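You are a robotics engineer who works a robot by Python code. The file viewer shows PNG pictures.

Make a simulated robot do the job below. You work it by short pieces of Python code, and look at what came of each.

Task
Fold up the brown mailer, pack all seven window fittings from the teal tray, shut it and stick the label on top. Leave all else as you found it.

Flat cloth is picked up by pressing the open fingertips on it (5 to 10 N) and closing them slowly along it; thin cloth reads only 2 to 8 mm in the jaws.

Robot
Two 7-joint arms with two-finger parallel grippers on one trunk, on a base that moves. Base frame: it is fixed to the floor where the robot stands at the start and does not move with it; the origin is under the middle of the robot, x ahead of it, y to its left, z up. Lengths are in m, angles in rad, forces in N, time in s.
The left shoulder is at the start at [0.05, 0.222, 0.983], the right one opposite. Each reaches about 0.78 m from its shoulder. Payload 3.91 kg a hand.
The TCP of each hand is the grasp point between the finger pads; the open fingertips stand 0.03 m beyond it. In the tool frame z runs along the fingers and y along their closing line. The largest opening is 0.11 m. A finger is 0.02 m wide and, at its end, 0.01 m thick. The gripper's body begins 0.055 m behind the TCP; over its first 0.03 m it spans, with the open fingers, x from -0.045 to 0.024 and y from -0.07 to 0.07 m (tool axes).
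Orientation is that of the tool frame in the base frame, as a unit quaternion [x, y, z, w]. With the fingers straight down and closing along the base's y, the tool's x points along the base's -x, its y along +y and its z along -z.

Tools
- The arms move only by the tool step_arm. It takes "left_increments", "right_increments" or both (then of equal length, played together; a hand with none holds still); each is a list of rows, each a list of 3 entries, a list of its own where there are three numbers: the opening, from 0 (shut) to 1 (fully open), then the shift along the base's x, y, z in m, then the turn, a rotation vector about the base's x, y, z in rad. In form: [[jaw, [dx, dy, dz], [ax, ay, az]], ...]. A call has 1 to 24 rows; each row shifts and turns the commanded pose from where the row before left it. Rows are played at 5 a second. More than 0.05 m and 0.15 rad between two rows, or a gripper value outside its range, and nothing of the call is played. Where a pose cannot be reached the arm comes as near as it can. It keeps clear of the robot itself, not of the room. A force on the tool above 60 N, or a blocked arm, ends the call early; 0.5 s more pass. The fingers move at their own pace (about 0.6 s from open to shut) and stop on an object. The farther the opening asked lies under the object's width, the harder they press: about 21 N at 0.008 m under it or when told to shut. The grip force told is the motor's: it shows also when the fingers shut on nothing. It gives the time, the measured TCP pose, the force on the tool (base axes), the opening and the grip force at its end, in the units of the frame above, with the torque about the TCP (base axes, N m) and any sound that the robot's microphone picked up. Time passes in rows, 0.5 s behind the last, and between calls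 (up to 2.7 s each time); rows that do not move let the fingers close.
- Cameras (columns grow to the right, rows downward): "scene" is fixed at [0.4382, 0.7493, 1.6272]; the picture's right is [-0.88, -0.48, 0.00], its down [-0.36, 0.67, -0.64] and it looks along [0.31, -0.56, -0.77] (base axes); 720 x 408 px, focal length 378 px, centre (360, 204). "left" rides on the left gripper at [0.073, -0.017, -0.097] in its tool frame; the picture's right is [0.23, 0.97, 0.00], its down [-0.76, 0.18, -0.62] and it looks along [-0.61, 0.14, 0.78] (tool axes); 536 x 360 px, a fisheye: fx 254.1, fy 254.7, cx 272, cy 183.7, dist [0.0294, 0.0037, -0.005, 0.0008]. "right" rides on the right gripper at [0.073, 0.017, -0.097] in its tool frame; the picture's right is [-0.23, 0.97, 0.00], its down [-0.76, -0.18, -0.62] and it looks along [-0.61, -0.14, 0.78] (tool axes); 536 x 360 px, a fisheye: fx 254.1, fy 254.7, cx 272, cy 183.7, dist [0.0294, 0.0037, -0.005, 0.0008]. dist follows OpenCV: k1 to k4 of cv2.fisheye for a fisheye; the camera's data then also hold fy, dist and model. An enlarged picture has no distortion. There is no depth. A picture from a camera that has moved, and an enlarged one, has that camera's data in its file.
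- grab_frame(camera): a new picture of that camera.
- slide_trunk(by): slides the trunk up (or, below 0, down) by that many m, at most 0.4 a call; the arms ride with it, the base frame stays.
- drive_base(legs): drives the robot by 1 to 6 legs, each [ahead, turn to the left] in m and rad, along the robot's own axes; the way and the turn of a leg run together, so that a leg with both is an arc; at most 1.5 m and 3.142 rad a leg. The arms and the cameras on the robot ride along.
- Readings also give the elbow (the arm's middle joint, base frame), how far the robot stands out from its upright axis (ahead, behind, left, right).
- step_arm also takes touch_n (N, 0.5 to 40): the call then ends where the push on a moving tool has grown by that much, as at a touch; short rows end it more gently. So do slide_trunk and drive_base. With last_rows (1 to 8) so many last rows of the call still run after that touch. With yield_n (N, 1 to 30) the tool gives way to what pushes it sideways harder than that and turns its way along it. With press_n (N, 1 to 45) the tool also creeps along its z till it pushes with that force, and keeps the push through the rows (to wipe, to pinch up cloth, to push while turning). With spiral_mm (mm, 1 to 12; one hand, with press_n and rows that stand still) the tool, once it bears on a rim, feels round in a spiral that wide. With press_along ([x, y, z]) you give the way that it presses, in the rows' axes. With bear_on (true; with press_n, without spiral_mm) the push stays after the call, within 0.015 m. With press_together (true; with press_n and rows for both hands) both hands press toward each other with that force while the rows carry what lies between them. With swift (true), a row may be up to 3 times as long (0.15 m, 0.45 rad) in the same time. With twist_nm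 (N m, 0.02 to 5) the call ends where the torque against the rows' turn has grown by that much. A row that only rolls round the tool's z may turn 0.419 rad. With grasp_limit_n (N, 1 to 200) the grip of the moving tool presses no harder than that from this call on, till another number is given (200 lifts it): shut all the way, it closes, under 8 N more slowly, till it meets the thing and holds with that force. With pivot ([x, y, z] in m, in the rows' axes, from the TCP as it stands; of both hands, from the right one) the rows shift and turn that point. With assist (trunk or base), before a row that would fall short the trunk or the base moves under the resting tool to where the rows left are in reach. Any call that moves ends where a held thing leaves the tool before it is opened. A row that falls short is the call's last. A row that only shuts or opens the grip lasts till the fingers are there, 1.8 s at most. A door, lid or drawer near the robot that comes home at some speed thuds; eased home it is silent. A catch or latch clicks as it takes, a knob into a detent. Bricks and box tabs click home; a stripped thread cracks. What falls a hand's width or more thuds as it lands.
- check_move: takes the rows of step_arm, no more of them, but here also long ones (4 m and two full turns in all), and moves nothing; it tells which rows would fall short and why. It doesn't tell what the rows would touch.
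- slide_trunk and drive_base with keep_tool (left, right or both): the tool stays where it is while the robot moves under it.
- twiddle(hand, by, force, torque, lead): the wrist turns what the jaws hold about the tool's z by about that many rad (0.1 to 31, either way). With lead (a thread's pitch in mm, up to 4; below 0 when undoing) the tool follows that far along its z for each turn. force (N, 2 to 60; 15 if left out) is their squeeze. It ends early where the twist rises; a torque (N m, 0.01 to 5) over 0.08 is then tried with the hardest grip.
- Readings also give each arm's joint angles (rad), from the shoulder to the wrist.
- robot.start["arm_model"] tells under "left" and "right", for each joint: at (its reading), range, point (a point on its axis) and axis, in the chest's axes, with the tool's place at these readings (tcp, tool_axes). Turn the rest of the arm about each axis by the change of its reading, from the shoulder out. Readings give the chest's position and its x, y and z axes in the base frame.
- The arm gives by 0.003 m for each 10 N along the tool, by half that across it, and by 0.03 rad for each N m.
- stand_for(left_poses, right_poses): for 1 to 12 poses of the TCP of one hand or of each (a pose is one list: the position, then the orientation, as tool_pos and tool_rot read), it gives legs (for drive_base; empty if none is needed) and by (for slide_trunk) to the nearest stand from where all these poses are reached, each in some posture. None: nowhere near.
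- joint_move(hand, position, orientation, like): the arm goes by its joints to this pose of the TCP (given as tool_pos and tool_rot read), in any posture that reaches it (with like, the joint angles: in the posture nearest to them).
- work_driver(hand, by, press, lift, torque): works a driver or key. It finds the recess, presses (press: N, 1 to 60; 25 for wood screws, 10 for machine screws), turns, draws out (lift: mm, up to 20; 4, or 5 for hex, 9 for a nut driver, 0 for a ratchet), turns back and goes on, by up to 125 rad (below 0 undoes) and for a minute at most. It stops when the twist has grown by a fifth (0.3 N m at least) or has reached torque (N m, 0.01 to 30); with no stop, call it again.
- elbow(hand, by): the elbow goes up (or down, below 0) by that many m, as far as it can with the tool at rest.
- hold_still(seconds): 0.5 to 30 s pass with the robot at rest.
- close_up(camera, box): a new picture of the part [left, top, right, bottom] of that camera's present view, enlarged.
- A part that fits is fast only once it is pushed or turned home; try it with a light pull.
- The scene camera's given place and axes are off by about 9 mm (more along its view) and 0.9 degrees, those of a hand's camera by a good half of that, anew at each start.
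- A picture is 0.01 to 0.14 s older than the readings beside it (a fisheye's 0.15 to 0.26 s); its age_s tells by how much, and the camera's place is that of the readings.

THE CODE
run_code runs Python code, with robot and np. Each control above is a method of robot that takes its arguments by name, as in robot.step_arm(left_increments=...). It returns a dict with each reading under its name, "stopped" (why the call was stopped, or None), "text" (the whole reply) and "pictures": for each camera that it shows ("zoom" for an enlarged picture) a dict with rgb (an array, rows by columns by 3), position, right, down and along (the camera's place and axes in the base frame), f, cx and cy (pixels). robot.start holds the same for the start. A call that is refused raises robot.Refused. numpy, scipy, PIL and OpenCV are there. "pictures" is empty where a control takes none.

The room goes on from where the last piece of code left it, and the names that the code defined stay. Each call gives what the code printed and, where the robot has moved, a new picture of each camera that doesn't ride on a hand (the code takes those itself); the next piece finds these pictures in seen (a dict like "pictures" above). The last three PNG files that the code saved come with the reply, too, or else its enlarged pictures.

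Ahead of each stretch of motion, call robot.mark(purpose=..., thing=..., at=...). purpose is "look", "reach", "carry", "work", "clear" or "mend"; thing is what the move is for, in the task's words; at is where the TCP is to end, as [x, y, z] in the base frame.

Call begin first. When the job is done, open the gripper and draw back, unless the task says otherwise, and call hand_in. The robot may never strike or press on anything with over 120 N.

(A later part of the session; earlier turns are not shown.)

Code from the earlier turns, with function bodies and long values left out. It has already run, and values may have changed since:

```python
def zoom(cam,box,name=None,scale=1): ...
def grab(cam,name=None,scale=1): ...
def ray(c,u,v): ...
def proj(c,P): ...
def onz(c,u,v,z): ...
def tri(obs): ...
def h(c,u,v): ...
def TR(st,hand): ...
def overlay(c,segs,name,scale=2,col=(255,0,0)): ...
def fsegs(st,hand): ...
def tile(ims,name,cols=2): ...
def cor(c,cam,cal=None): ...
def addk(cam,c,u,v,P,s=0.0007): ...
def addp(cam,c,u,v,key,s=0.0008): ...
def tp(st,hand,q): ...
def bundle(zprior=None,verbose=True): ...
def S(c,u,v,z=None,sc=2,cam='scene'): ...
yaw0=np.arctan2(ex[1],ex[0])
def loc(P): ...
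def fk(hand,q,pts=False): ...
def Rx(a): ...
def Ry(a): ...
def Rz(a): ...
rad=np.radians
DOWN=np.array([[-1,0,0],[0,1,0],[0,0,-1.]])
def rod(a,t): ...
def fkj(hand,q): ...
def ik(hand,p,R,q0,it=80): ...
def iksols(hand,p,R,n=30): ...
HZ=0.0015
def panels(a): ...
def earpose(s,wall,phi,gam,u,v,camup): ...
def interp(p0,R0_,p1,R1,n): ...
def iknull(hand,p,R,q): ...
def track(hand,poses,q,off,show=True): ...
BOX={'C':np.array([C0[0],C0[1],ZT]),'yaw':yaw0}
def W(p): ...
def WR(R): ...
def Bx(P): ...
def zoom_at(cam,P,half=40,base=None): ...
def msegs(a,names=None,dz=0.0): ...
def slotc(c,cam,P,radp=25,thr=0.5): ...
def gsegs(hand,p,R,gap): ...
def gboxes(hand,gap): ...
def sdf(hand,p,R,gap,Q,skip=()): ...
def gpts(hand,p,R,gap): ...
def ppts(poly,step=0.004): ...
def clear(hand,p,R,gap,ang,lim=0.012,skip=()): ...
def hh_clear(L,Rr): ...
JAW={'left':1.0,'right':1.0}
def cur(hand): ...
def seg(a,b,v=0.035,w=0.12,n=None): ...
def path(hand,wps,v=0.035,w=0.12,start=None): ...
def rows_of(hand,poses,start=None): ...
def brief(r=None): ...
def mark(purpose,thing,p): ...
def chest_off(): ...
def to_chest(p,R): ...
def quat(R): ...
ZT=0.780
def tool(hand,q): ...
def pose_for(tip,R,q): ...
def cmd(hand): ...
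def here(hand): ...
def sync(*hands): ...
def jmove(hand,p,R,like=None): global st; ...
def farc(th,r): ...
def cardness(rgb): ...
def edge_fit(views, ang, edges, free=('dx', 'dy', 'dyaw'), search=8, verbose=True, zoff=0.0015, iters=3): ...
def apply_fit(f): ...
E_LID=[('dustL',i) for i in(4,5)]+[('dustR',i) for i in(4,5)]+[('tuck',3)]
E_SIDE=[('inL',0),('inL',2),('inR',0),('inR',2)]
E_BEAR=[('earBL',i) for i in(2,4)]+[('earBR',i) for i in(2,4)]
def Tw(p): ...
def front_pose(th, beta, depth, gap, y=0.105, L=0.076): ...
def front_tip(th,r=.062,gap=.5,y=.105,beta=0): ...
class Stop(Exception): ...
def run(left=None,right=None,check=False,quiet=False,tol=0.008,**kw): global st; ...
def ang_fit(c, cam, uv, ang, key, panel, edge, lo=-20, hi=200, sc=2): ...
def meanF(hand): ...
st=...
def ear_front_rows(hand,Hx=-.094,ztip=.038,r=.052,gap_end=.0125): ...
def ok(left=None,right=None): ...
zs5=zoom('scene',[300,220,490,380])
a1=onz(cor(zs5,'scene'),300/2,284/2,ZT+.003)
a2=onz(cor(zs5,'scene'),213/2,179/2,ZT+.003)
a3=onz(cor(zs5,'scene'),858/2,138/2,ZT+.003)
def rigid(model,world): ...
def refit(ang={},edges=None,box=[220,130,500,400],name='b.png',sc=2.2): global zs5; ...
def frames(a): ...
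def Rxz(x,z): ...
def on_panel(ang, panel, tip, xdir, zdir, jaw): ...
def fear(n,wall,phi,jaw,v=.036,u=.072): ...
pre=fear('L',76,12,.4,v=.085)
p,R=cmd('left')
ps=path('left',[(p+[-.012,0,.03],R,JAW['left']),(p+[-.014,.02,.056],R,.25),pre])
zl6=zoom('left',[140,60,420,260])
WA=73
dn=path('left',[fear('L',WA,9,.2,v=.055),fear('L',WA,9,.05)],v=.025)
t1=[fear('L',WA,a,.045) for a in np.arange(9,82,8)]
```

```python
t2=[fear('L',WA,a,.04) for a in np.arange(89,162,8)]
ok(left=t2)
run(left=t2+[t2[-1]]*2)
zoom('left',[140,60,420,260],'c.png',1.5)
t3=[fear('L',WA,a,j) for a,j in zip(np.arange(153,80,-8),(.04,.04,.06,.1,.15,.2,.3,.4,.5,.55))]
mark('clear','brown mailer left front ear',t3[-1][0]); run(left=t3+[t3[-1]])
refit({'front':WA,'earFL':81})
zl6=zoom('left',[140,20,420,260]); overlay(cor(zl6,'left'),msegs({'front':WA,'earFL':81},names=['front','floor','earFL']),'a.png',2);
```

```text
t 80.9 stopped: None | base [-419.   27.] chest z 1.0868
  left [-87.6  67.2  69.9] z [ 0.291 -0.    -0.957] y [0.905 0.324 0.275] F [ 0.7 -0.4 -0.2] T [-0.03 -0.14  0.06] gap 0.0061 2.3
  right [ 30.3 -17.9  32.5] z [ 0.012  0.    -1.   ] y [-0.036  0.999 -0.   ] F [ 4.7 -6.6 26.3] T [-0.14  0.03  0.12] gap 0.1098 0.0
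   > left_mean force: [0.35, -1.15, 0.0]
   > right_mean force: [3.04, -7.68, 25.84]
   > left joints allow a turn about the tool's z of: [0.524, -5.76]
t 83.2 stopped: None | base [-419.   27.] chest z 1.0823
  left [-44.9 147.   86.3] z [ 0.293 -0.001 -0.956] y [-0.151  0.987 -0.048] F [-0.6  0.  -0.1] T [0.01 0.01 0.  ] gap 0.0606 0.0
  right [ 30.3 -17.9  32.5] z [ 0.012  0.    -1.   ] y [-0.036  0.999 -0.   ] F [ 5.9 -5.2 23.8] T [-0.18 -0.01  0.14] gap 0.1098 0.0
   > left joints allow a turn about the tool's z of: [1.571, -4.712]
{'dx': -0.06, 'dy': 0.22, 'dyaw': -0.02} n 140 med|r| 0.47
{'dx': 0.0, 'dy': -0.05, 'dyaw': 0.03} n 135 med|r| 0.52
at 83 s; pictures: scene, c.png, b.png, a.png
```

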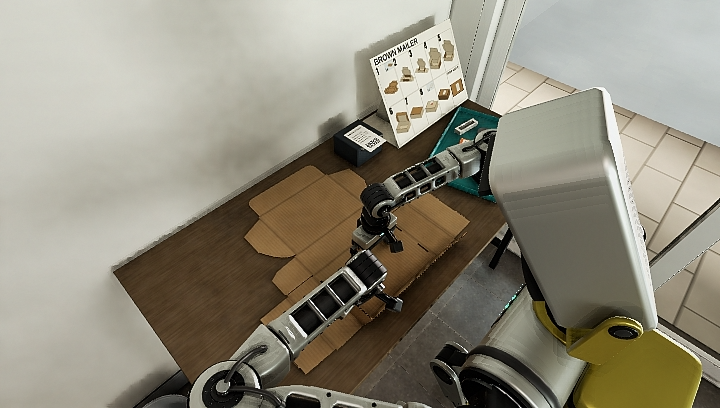

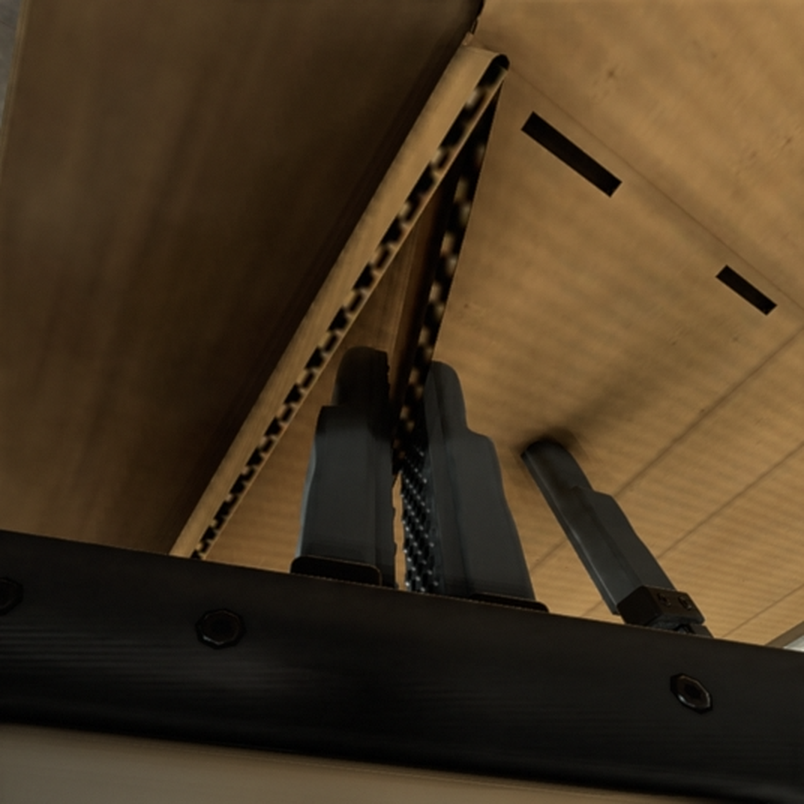

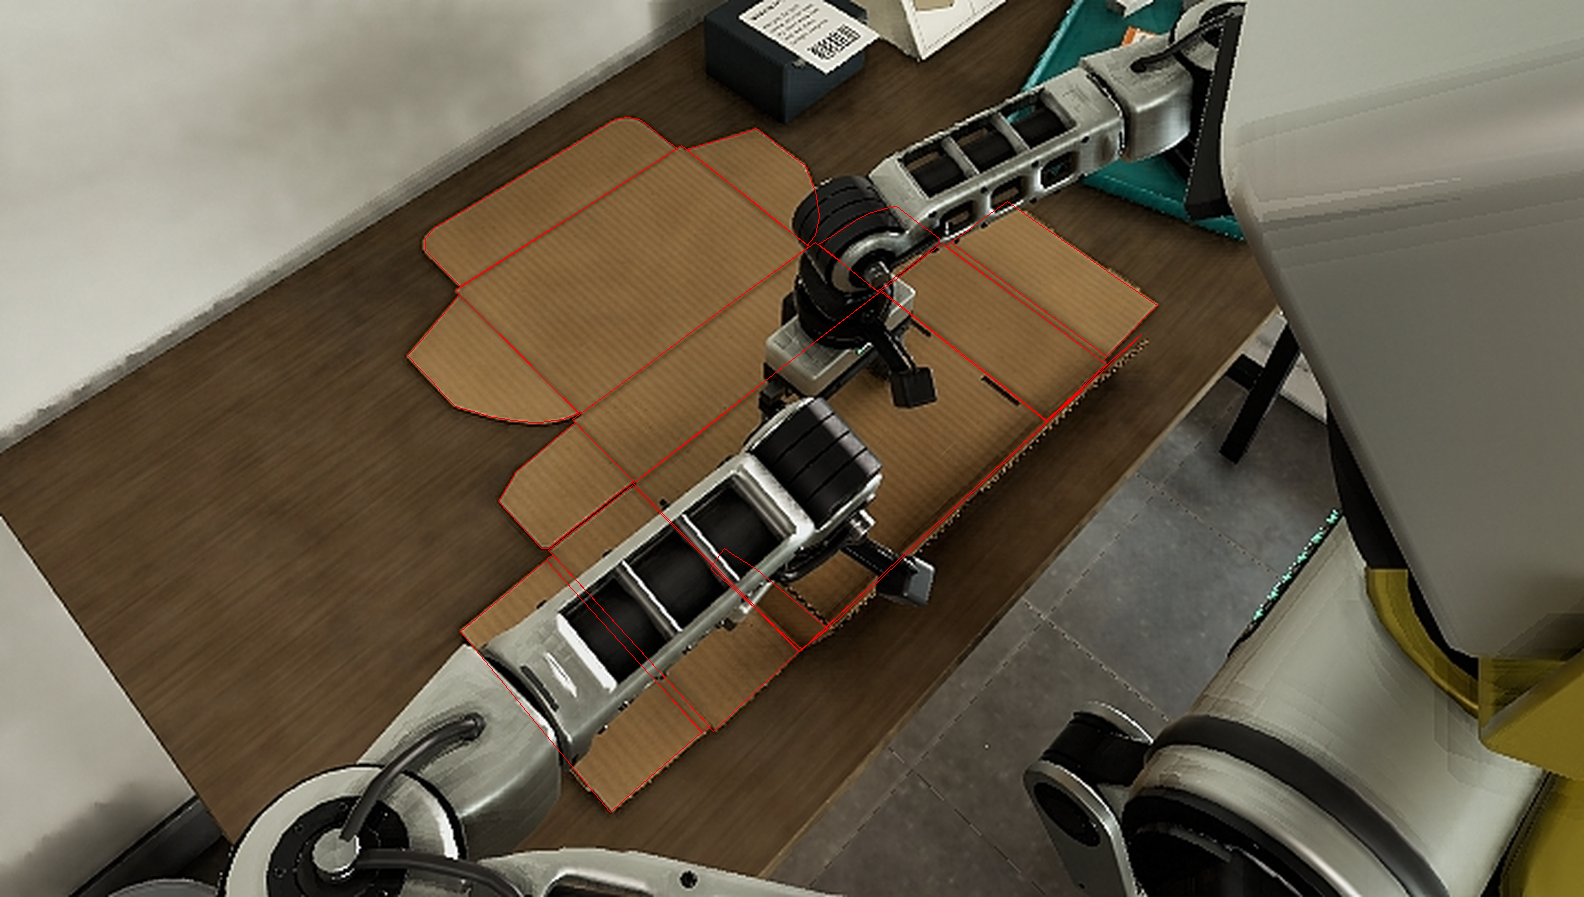

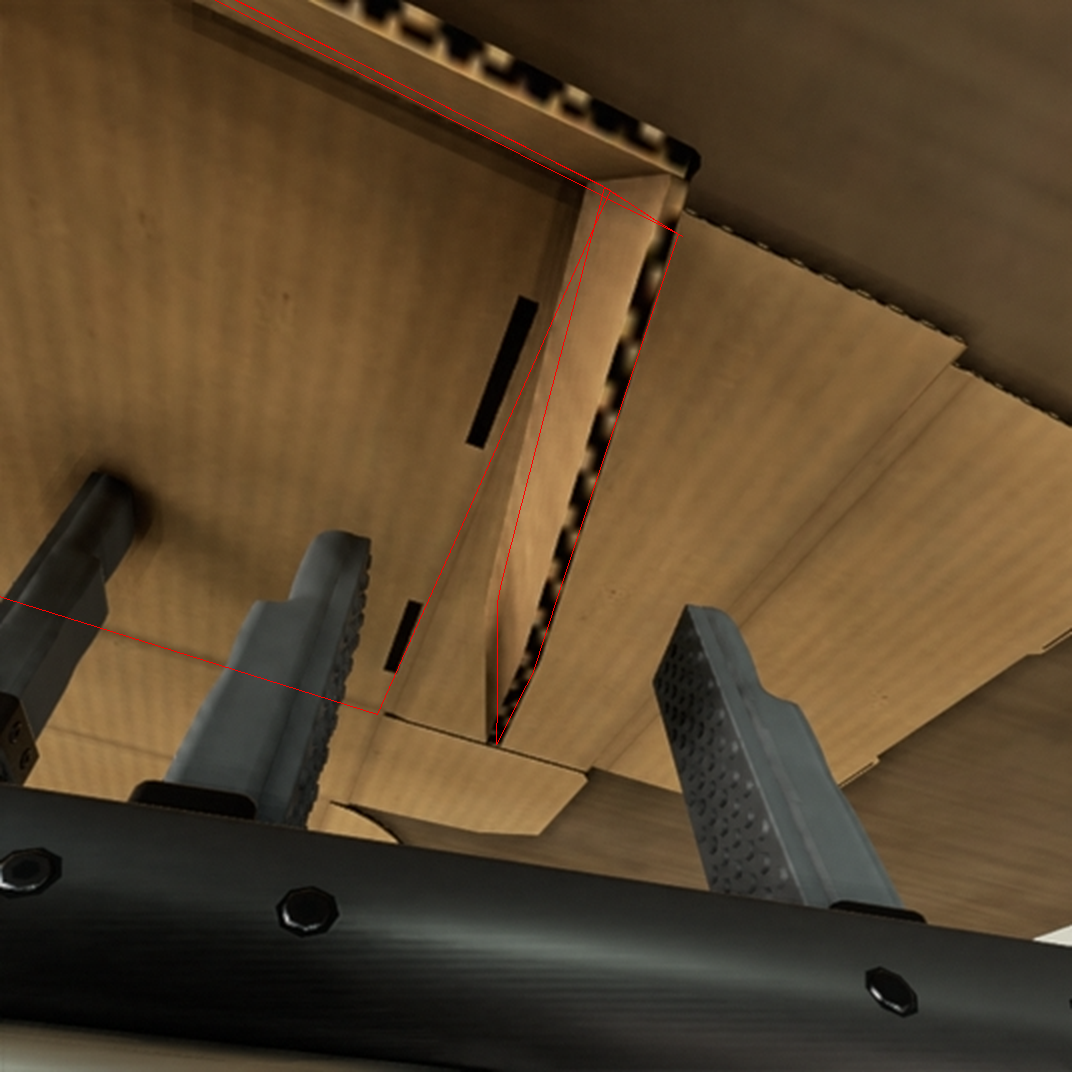

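```python
def Rside(s,beta,yaw180=False):
    R=Rz(np.pi)@DOWN if yaw180 else DOWN
    return Rx(-s*rad(beta))@R
def hook(s,corner,beta,gap,yaw180=False):
    # pose that puts the outer finger's pad corner at 'corner'
    R=Rside(s,beta,yaw180); sg=s*(-1 if yaw180 else 1)
    return (np.array(corner,float)-R@np.array([0,sg*gap/2,.03]),R,gap/.11)
def hookpt(hand,s,yaw180=False): return tool(hand,[0,s*(-1 if yaw180 else 1)*st[hand+'_finger_gap']/2,.03])
XE=.123; GE=.06; B0=3.7
p,R=cmd('left')
ps=path('left',[(p+R@np.array([0,0,-.04]),R,.55),hook(1,[.04,.21,.09],B0,GE),hook(1,[XE,.226,.03],B0,GE),hook(1,[XE,.226,.007],B0,GE)+(dict(v=.015),)])
for q in ps: print(np.round(q[0]*1000),clear('left',q[0],q[1],q[2]*.11,{'front':71,'earFL':81},lim=.01))
ok(left=ps)
mark('reach','brown mailer left back ear',ps[-1][0]); run(left=ps,quiet=True)
p,R=cmd('left'); run(left=path('left',[(p+[0,0,-.011],R,JAW['left'])],v=0.003),touch_n=2.5)
print(hookpt('left',1))
zl6=zoom('left',[240,80,420,240]); overlay(cor(zl6,'left'),msegs({},names=['earBL','back','outL'],dz=.0015),'a.png',2);
```

```text
[-48. 147. 105.] []
[-54. 147. 124.] []
[-23. 158. 123.] []
[  9. 170. 122.] []
[ 40. 182. 122.] []
[ 68. 187. 102.] []
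[ 95. 193.  82.] []
[123. 198.  62.] []
[123. 198.  50.] []
[123. 198.  39.] ['earBL:tip:7', 'table:tip:6']
t 87.1 stopped: stopped in row 4 (left hand): the force on the tool changed by as much as was asked; the commanded pose now lies on the row's line, as far along as the tool got | base [-419.   27.] chest z 1.0786
  left [120.6 198.5  32.1] z [ 0.006 -0.066 -0.998] y [ 0.001  0.998 -0.066] F [-0.4 -0.1  0.9] T [-0.02  0.03  0.01] gap 0.0603 0.1
  right [ 30.3 -18.   32.5] z [ 0.012 -0.    -1.   ] y [-0.036  0.999 -0.   ] F [ 5.7 -6.4 23.4] T [-0.07  0.04  0.12] gap 0.1097 0.2
   > left joints allow a turn about the tool's z of: [0.524, -5.411]
   > stopped in row 4 (left hand): the force on the tool changed by as much as was asked; the commanded pose now lies on the row's line, as far along as the tool got
[0.1208 0.2267 0.0002]
at 87 s; pictures: scene, a.png
```

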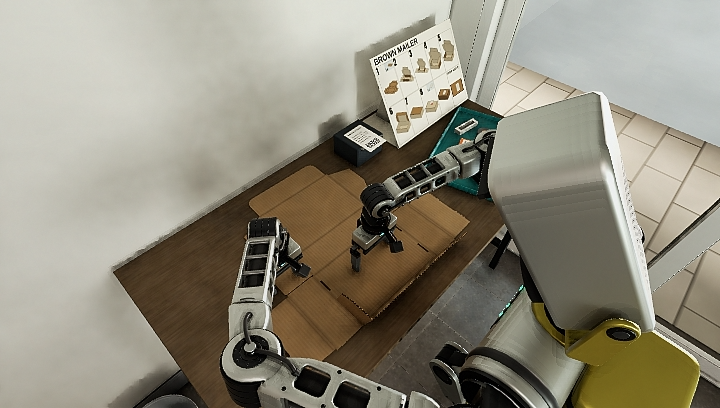

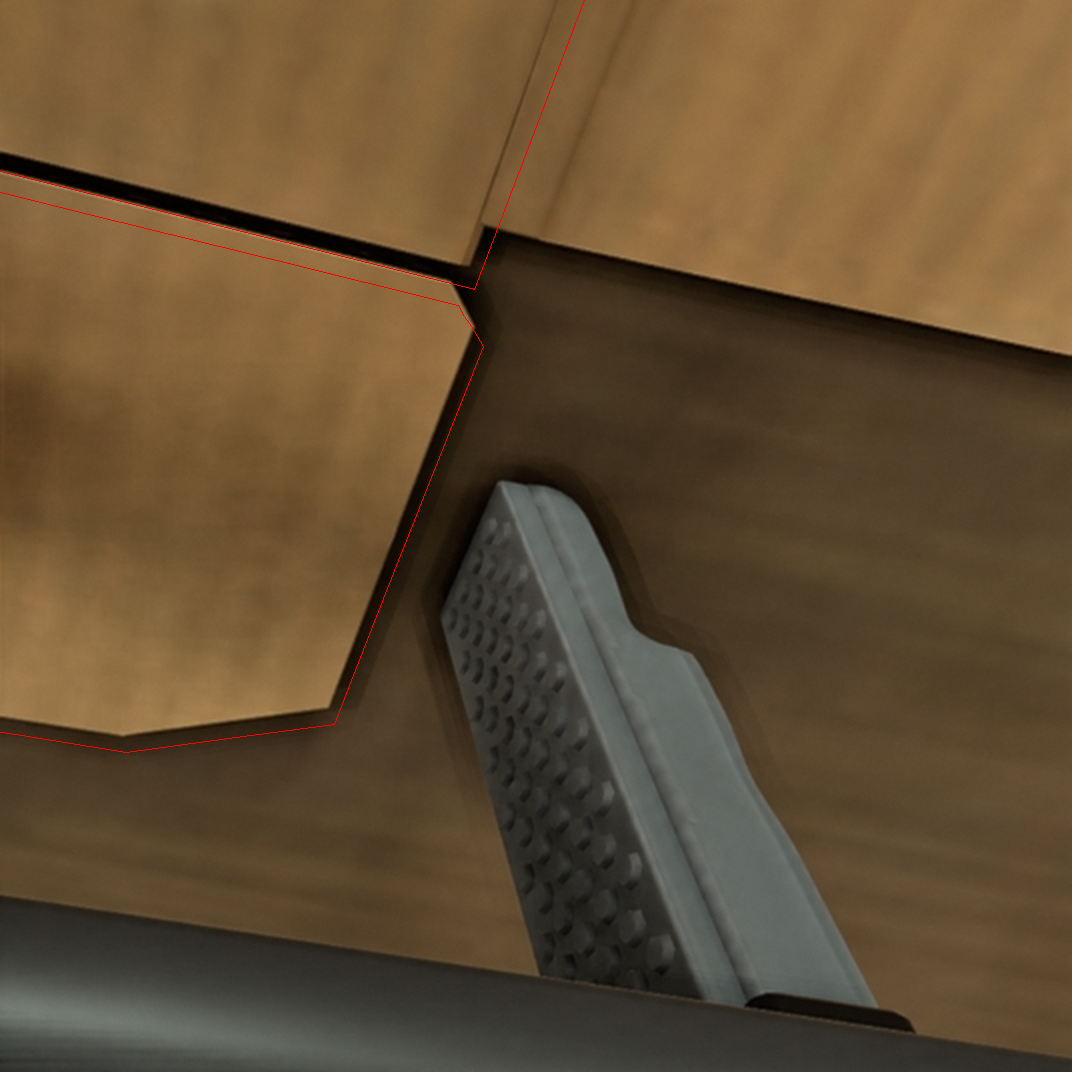

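```python
mark('work','brown mailer left back ear',hook(1,[XE,.058,.02],30,GE)[0])
p,R=cmd('left'); run(left=path('left',[(p+[0,-.013,0.0001],R,JAW['left'])],v=0.002),touch_n=3.5)
c0=hookpt('left',1); print(c0)
def edge_arc(s,c0,L,angs,betas,intf,gap,hz=HZ,yaw180=False):
    H=np.array([c0[0],c0[1]-s*L,hz]); out=[]
    for a,b,i in zip(angs,betas,intf):
        out.append(hook(s,H+Rx(s*rad(a))@np.array([0,s*(L-i),c0[2]-hz]),b,gap,yaw180))
    return out,H
ps,HE=edge_arc(1,c0,.0845,[0,0,2,5,9,14,20],[B0,B0,B0,B0,5,7,10],[.002,.004,.004,.004,.004,.004,.004],GE)
run(left=ps+[ps[-1]]*2)
c=hookpt('left',1)-HE; print(np.hypot(c[1],c[2]),np.degrees(np.arctan2(c[2],c[1])))
zl6=zoom('left',[200,60,440,260],'a.png',2)
```

```text
t 89.1 stopped: stopped in row 7 (left hand): the force on the tool changed by as much as was asked; the commanded pose now lies on the row's line, as far along as the tool got | base [-419.   27.] chest z 1.0787
  left [121.9 190.   32.4] z [ 0.002 -0.066 -0.998] y [ 0.003  0.998 -0.066] F [-0.8  0.8  1.2] T [0.07 0.03 0.03] gap 0.0605 0.4
  right [ 30.2 -17.9  32.5] z [ 0.012 -0.    -1.   ] y [-0.036  0.999 -0.   ] F [ 5.2 -5.3 24.7] T [-0.12  0.03  0.11] gap 0.1098 0.0
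   > left joints allow a turn about the tool's z of: [0.524, -5.411]
   > stopped in row 7 (left hand): the force on the tool changed by as much as was asked; the commanded pose now lies on the row's line, as far along as the tool got
[0.122  0.2182 0.0005]
t 91.7 stopped: None | base [-419.   27.] chest z 1.0787
  left [122.5 186.1  62.2] z [-0.003 -0.172 -0.985] y [-0.003  0.985 -0.172] F [ 0.9  0.8 -0.4] T [ 0.03 -0.01  0.  ] gap 0.0605 0.1
  right [ 30.2 -17.9  32.5] z [ 0.012 -0.    -1.   ] y [-0.036  0.999 -0.   ] F [ 5.6 -5.6 24. ] T [-0.08  0.01  0.1 ] gap 0.1098 0.1
   > left_mean force: [0.34, 1.35, 0.47]
   > right_mean force: [3.84, -7.13, 23.86]
   > left joints allow a turn about the tool's z of: [0.524, -5.585]
0.08124886216687574 18.629694227691285
at 92 s; pictures: scene, a.png
```

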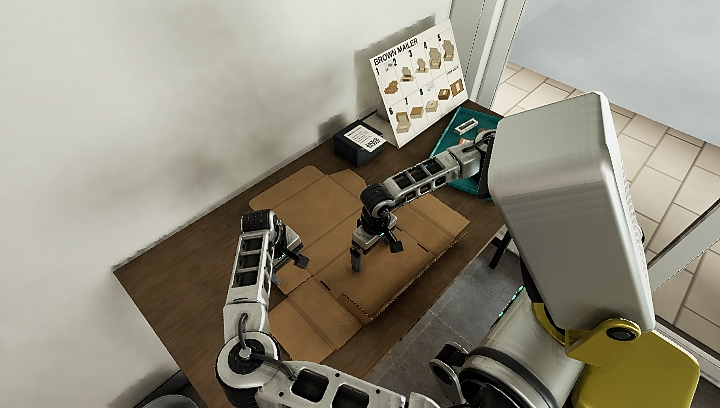

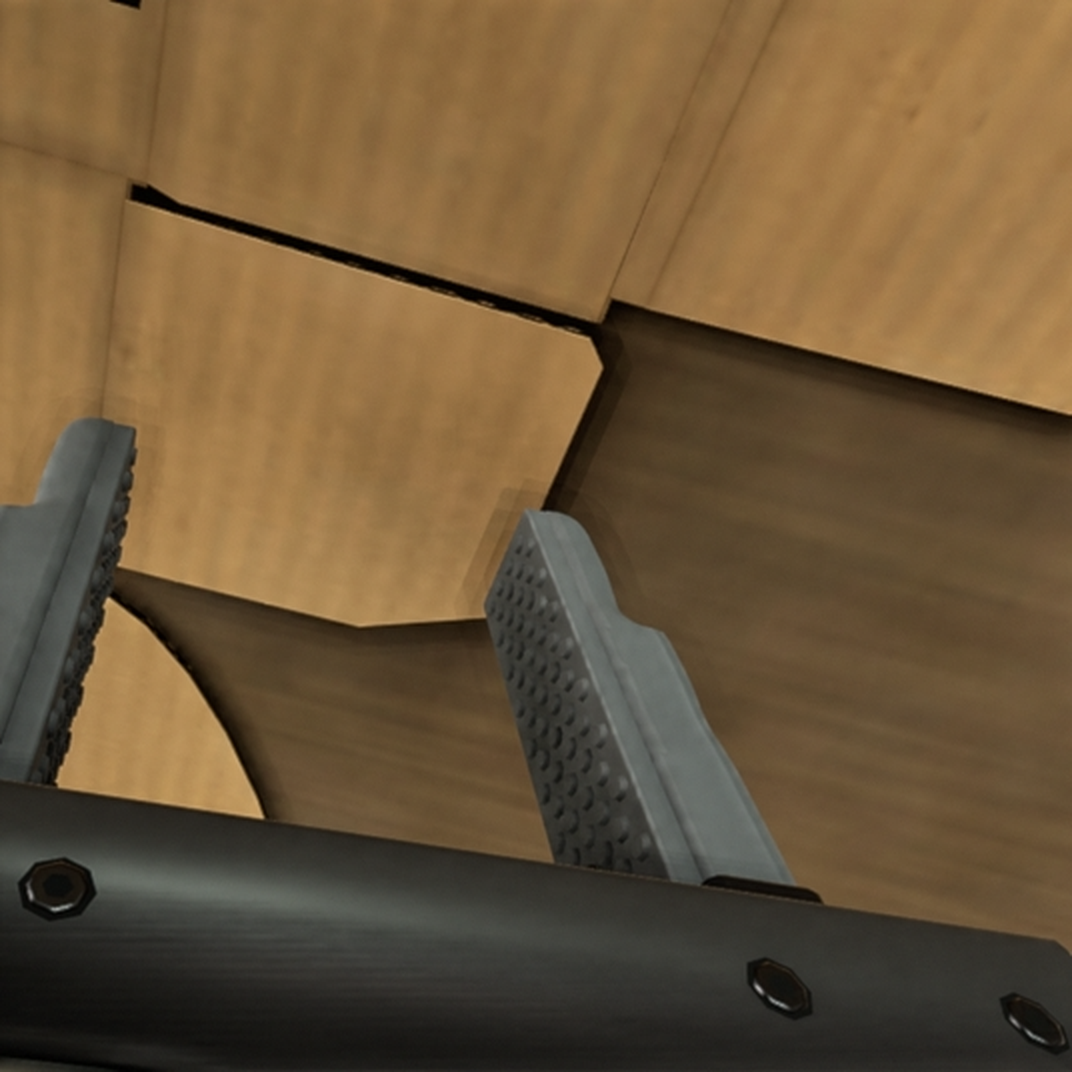

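```python
mark('mend','brown mailer left back ear',hook(1,[XE,.218,0],B0,GE)[0])
run(left=path('left',[hook(1,[XE,.222,.012],B0,GE),hook(1,[XE,.223,.005],B0,GE)],v=.012),quiet=True)
print(hookpt('left',1))
p,R=cmd('left'); run(left=path('left',[(p+[0,0,-.009],R,JAW['left'])],v=0.002),touch_n=2.0); print(hookpt('left',1))
p,R=cmd('left'); ps=path('left',[(p+[0,-.008,0.0002],R,JAW['left'])],v=0.003)
run(left=ps+[ps[-1]]*5); print(hookpt('left',1),meanF('left'))
zl6=zoom('left',[270,120,370,220],'a.png',2)
```

```text
[0.123  0.2225 0.0048]
t 94.7 stopped: stopped in row 4 (left hand): the force on the tool changed by as much as was asked; the commanded pose now lies on the row's line, as far along as the tool got | base [-419.   27.] chest z 1.0787
  left [122.8 194.5  32.8] z [-0.    -0.065 -0.998] y [-0.001  0.998 -0.065] F [ 0.1 -0.3 -0.5] T [0.02 0.01 0.03] gap 0.0604 0.0
  right [ 30.2 -17.9  32.5] z [ 0.012 -0.    -1.   ] y [-0.036  0.999 -0.   ] F [ 5.9 -5.6 24.3] T [-0.08 -0.01  0.07] gap 0.1098 0.1
   > left joints allow a turn about the tool's z of: [0.524, -5.411]
   > stopped in row 4 (left hand): the force on the tool changed by as much as was asked; the commanded pose now lies on the row's line, as far along as the tool got
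[0.1228 0.2227 0.0009]
t 96.4 stopped: None | base [-419.   27.] chest z 1.0787
  left [123.4 188.4  33.1] z [-0.001 -0.063 -0.998] y [-0.005  0.998 -0.063] F [-0.4  4.3  0.6] T [0.09 0.02 0.01] gap 0.0614 1.9
  right [ 30.2 -17.9  32.5] z [ 0.012 -0.    -1.   ] y [-0.036  0.999 -0.   ] F [ 6.1 -5.9 23.6] T [-0.11  0.04  0.07] gap 0.1098 0.0
   > left_mean force: [0.54, 3.98, -0.11]
   > right_mean force: [3.42, -7.42, 23.95]
   > left joints allow a turn about the tool's z of: [0.524, -5.411]
[0.1232 0.2172 0.0012] [-0.638   3.9655 -0.11  ]
at 96 s; pictures: scene, a.png
```

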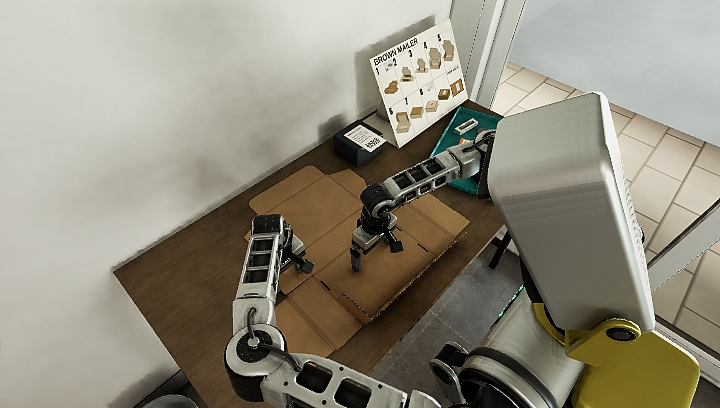

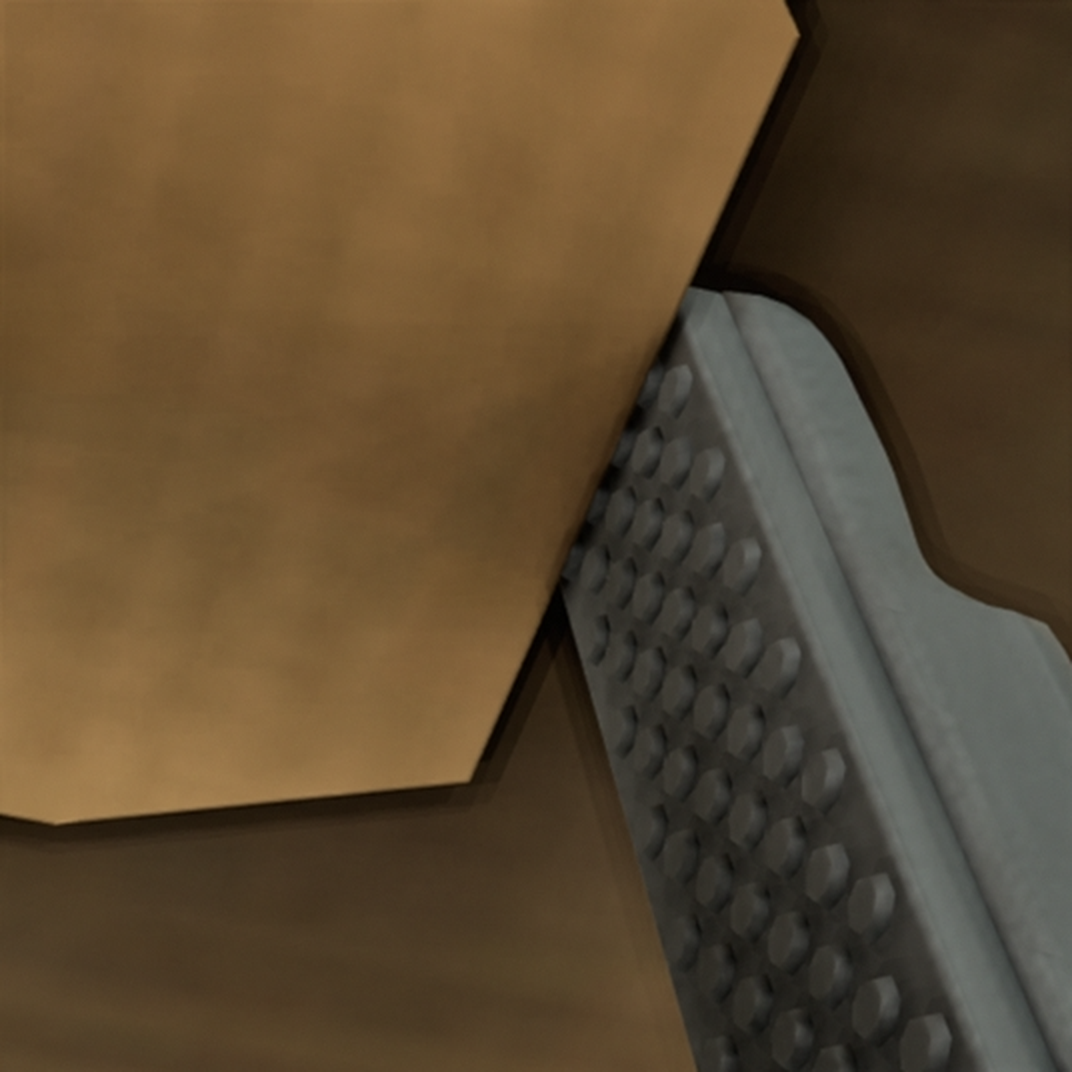

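```python
p,R=cmd('left'); j=JAW['left']
ps=[(p+[0,-.002,0],R,j),(p+[0,-.002,0],R,j),(p+[0,-.002,.001],R,j),(p+[0,-.0021,.003],R,j),(p+[0,-.0022,.005],R,j)]
run(left=ps+[ps[-1]]*4); print(hookpt('left',1),meanF('left'))
zl6=zoom('left',[270,120,370,220],'a.png',1.5); zoom('left',[200,60,440,260],'b.png',1.5);
```

```text
t 98.3 stopped: None | base [-419.   27.] chest z 1.0787
  left [123.8 186.5  37.5] z [-0.002 -0.057 -0.998] y [-0.005  0.998 -0.057] F [-1.5  8.1  0.4] T [ 0.27 -0.    0.03] gap 0.0622 3.1
  right [ 30.1 -17.8  32.5] z [ 0.012 -0.    -1.   ] y [-0.036  0.999 -0.   ] F [ 5.  -6.6 23.8] T [-0.06  0.01  0.06] gap 0.1098 0.0
   > left_mean force: [0.48, 7.8, 0.39]
   > right_mean force: [3.04, -7.88, 23.93]
   > left joints allow a turn about the tool's z of: [0.524, -5.411]
[0.1235 0.2159 0.0058] [-1.8038  7.6037  0.39  ]
at 98 s; pictures: scene, a.png, b.png
```

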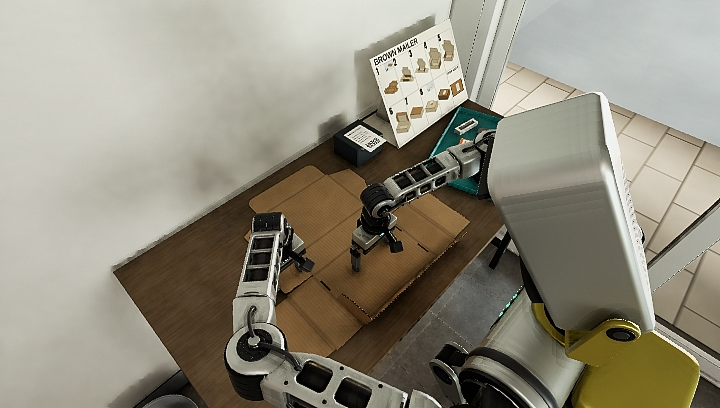

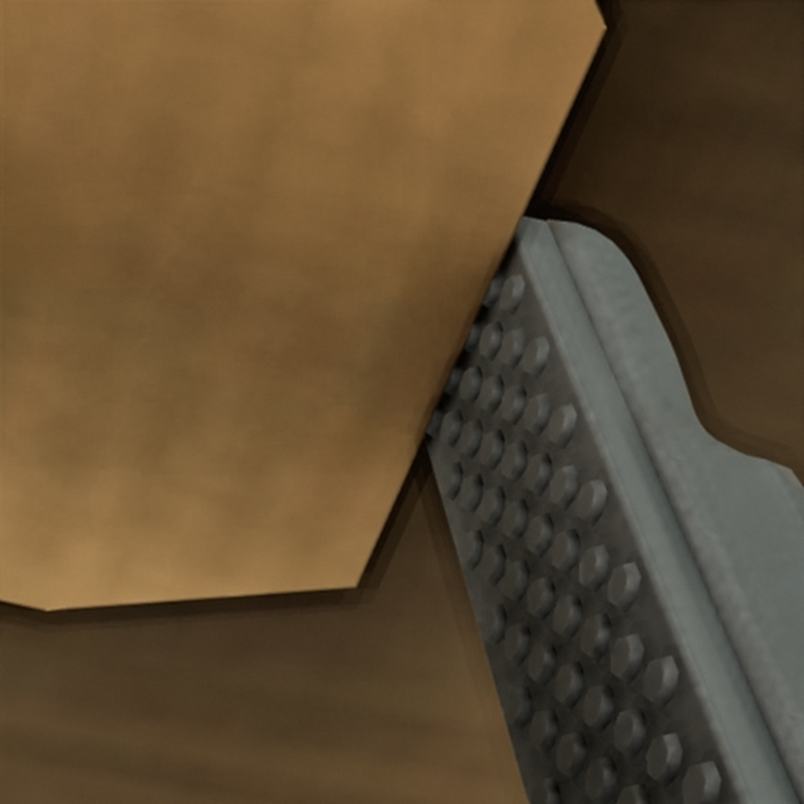

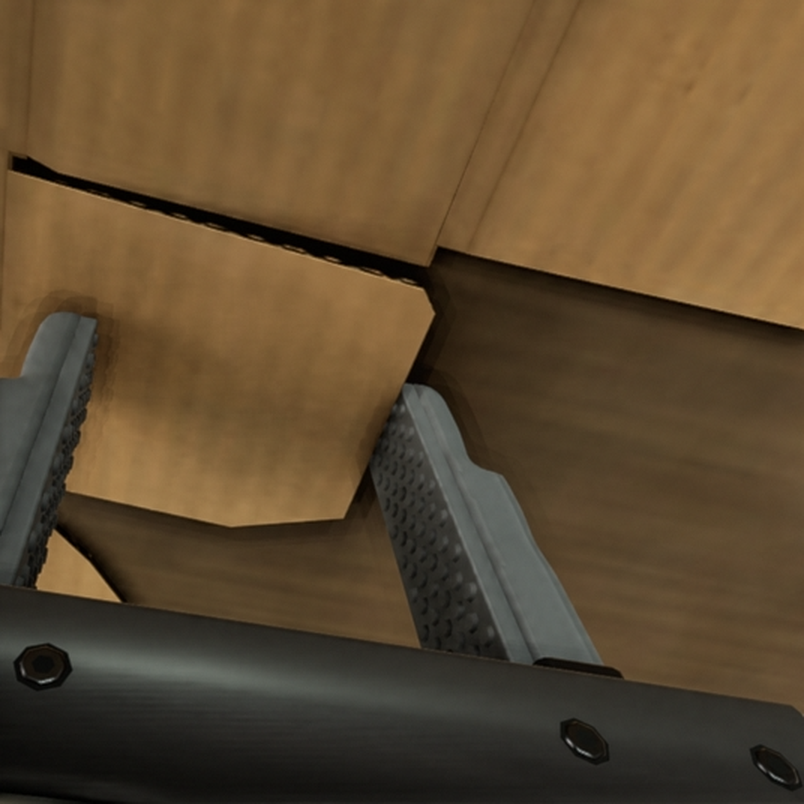

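```python
def cmd_hookpt(hand,s,yaw180=False):
    p,R=cmd(hand); return p+R@np.array([0,s*(-1 if yaw180 else 1)*JAW[hand]*.055,.03])
cc=cmd_hookpt('left',1); HE=np.array([cc[0],.1318,HZ]); rc=np.hypot(*(cc-HE)[1:]); print(cc,rc)
def arcp(s,H,r,a): return H+np.array([0,s*r*np.cos(rad(a)),r*np.sin(rad(a))])
def arc_state(hand,s,H):
    c=hookpt(hand,s)-H; a=np.arctan2(c[2],s*c[1]); F=meanF(hand); er=np.array([0,s*np.cos(a),np.sin(a)]); et=np.array([0,-s*np.sin(a),np.cos(a)])
    print('angle %.1f r %.1f radial %.1f tangential %.1f'%(np.degrees(a),np.hypot(c[1],c[2])*1000,F@er,-F@et)); return F@er
ps=[hook(1,arcp(1,HE,rc,a),b,GE) for a,b in((6,B0),(10,B0),(15,5),(20,6),(26,8))]
run(left=ps+[ps[-1]]*2,quiet=True); fr=arc_state('left',1,HE)
zoom('left',[200,60,440,260],'a.png',1.5)
if fr>4:
    ps=[hook(1,arcp(1,HE,rc,a),b,GE) for a,b in((32,10),(39,13),(46,16),(53,19))]
    run(left=ps+[ps[-1]]*2,quiet=True); fr=arc_state('left',1,HE); zoom('left',[200,60,440,260],'b.png',1.5)
```

```text
[0.1228 0.2123 0.0061] 0.0806237276891726
angle 24.9 r 83.8 radial 5.2 tangential 0.6
angle 52.5 r 80.3 radial 0.4 tangential -0.0
at 101 s; pictures: scene, a.png, b.png
```

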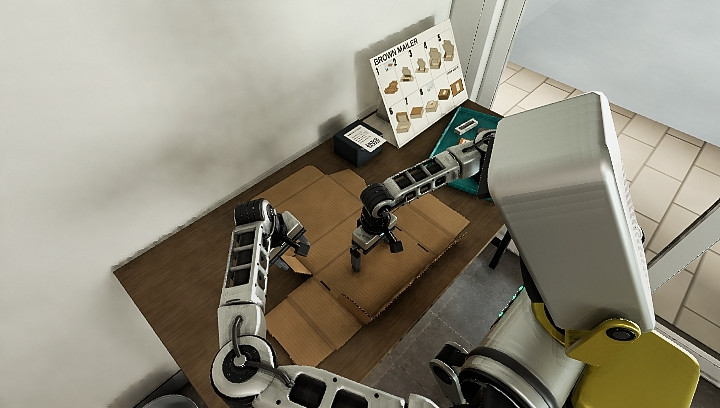

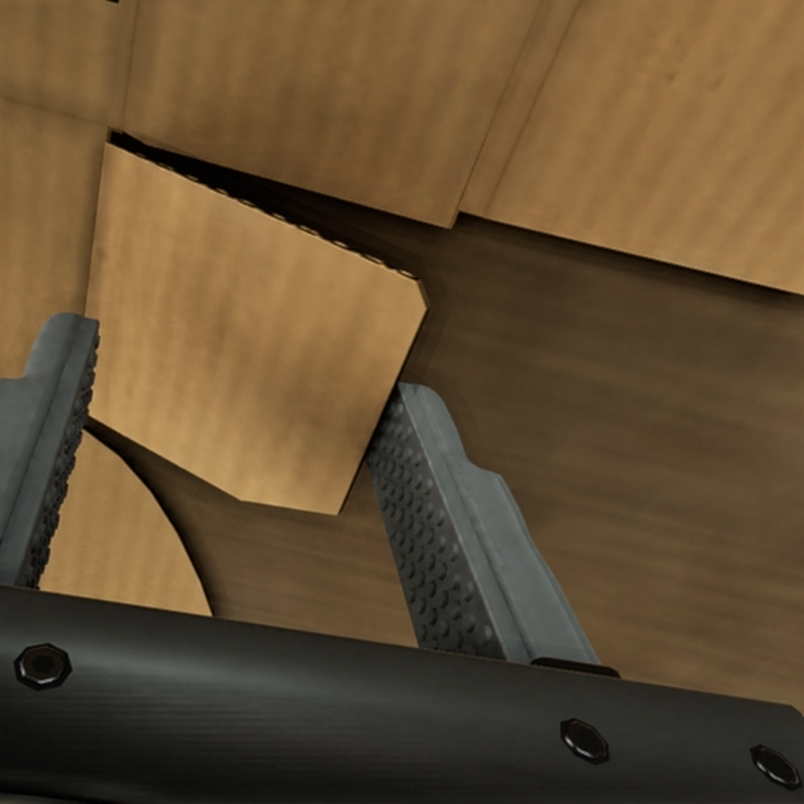

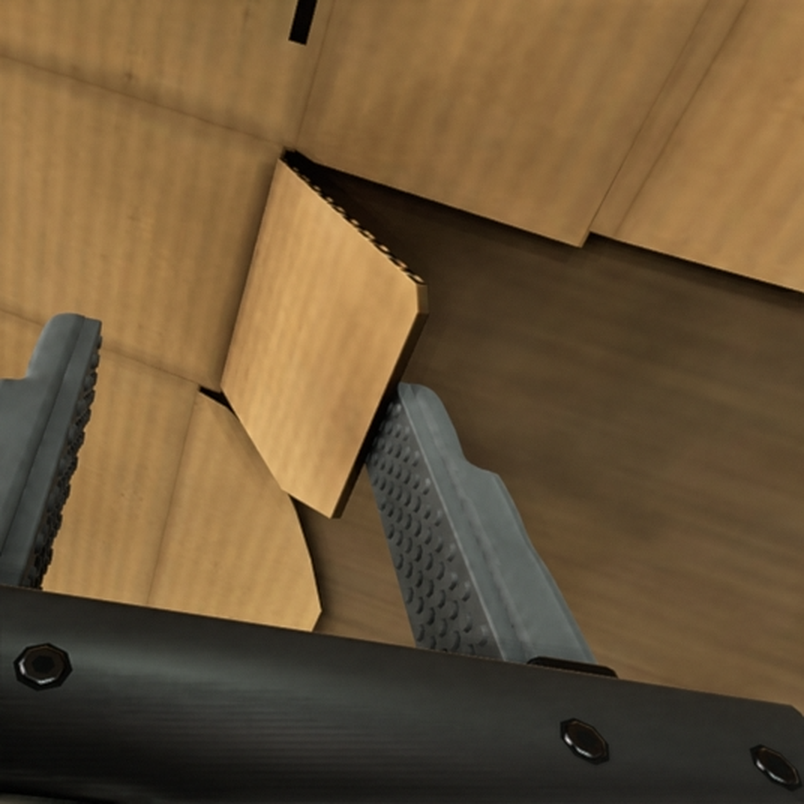

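```python
def face(s,H,r,a,off=.0015): return H+Rx(s*rad(a))@np.array([0,s*r,-off])
def push_rows(s,H,angs,r,gap,b0=22,b1=30):
    out=[]
    for a in angs:
        b=np.interp(a,[60,110],[b0,b1]); rr=np.interp(a,[55,75],[r+.004,r])
        c=face(s,H,rr,a)
        lift=max(0,.010*np.sin(rad(a+b-180)))   # the finger's back corner touches first
        out.append(hook(s,c+Rx(s*rad(a))@np.array([0,0,-lift]),b,gap))
    return out
ps=push_rows(1,HE,[62,74,87,100,113,126,139,150,160,168],.073,GE)
print([hh_clear((p,R,j*.11),cur('right')+(.11,)) for p,R,j in ps[-4:]],clear('left',ps[-1][0],ps[-1][1],GE,{'front':71,'earFL':81,'earBL':168}))
ok(left=ps)
mark('work','brown mailer left back ear',ps[-1][0]); run(left=ps+[ps[-1]]*2); arc_state('left',1,HE)
zoom('left',[200,60,440,260],'a.png',1.5)
bk=push_rows(1,HE,[155,138,120,102,86,72],.073,GE)
mark('clear','brown mailer left back ear',bk[-1][0]); run(left=bk+[bk[-1]],quiet=True)
refit({'front':71,'earFL':81,'earBL':85},edges=E_LID+E_SIDE)
zl6=zoom('left',[160,40,440,260]); overlay(cor(zl6,'left'),msegs({'earBL':85},names=['earBL','back','outL']),'c.png',1.5);
```

```text
['41mm Lfing-Rblk', '39mm Lfing-Rblk', '36mm Lrail-Rblk', '33mm Lrail-Rblk'] ['earBL:tip:-1']
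t 103.6 stopped: None | base [-419.   27.] chest z 1.0787
  left [123.8  51.3  61.9] z [-0.    -0.5   -0.866] y [ 0.     0.866 -0.5  ] F [-0.5  0.8  0. ] T [ 0.05 -0.05 -0.01] gap 0.0603 0.0
  right [ 30.  -17.9  32.5] z [ 0.012 -0.    -1.   ] y [-0.036  0.999 -0.   ] F [ 5.2 -5.6 23.5] T [-0.1   0.01  0.06] gap 0.1098 0.1
   > left_mean force: [0.15, 0.38, 0.29]
   > right_mean force: [3.53, -6.62, 24.06]
   > left joints allow a turn about the tool's z of: [0.524, -5.934]
angle 164.4 r 72.0 radial -0.3 tangential 0.4
{'dx': -0.38, 'dy': 0.22, 'dyaw': -0.12} n 94 med|r| 0.48
{'dx': 0.05, 'dy': -0.1, 'dyaw': 0.01} n 90 med|r| 0.45
at 105 s; pictures: scene, a.png, b.png, c.png
```

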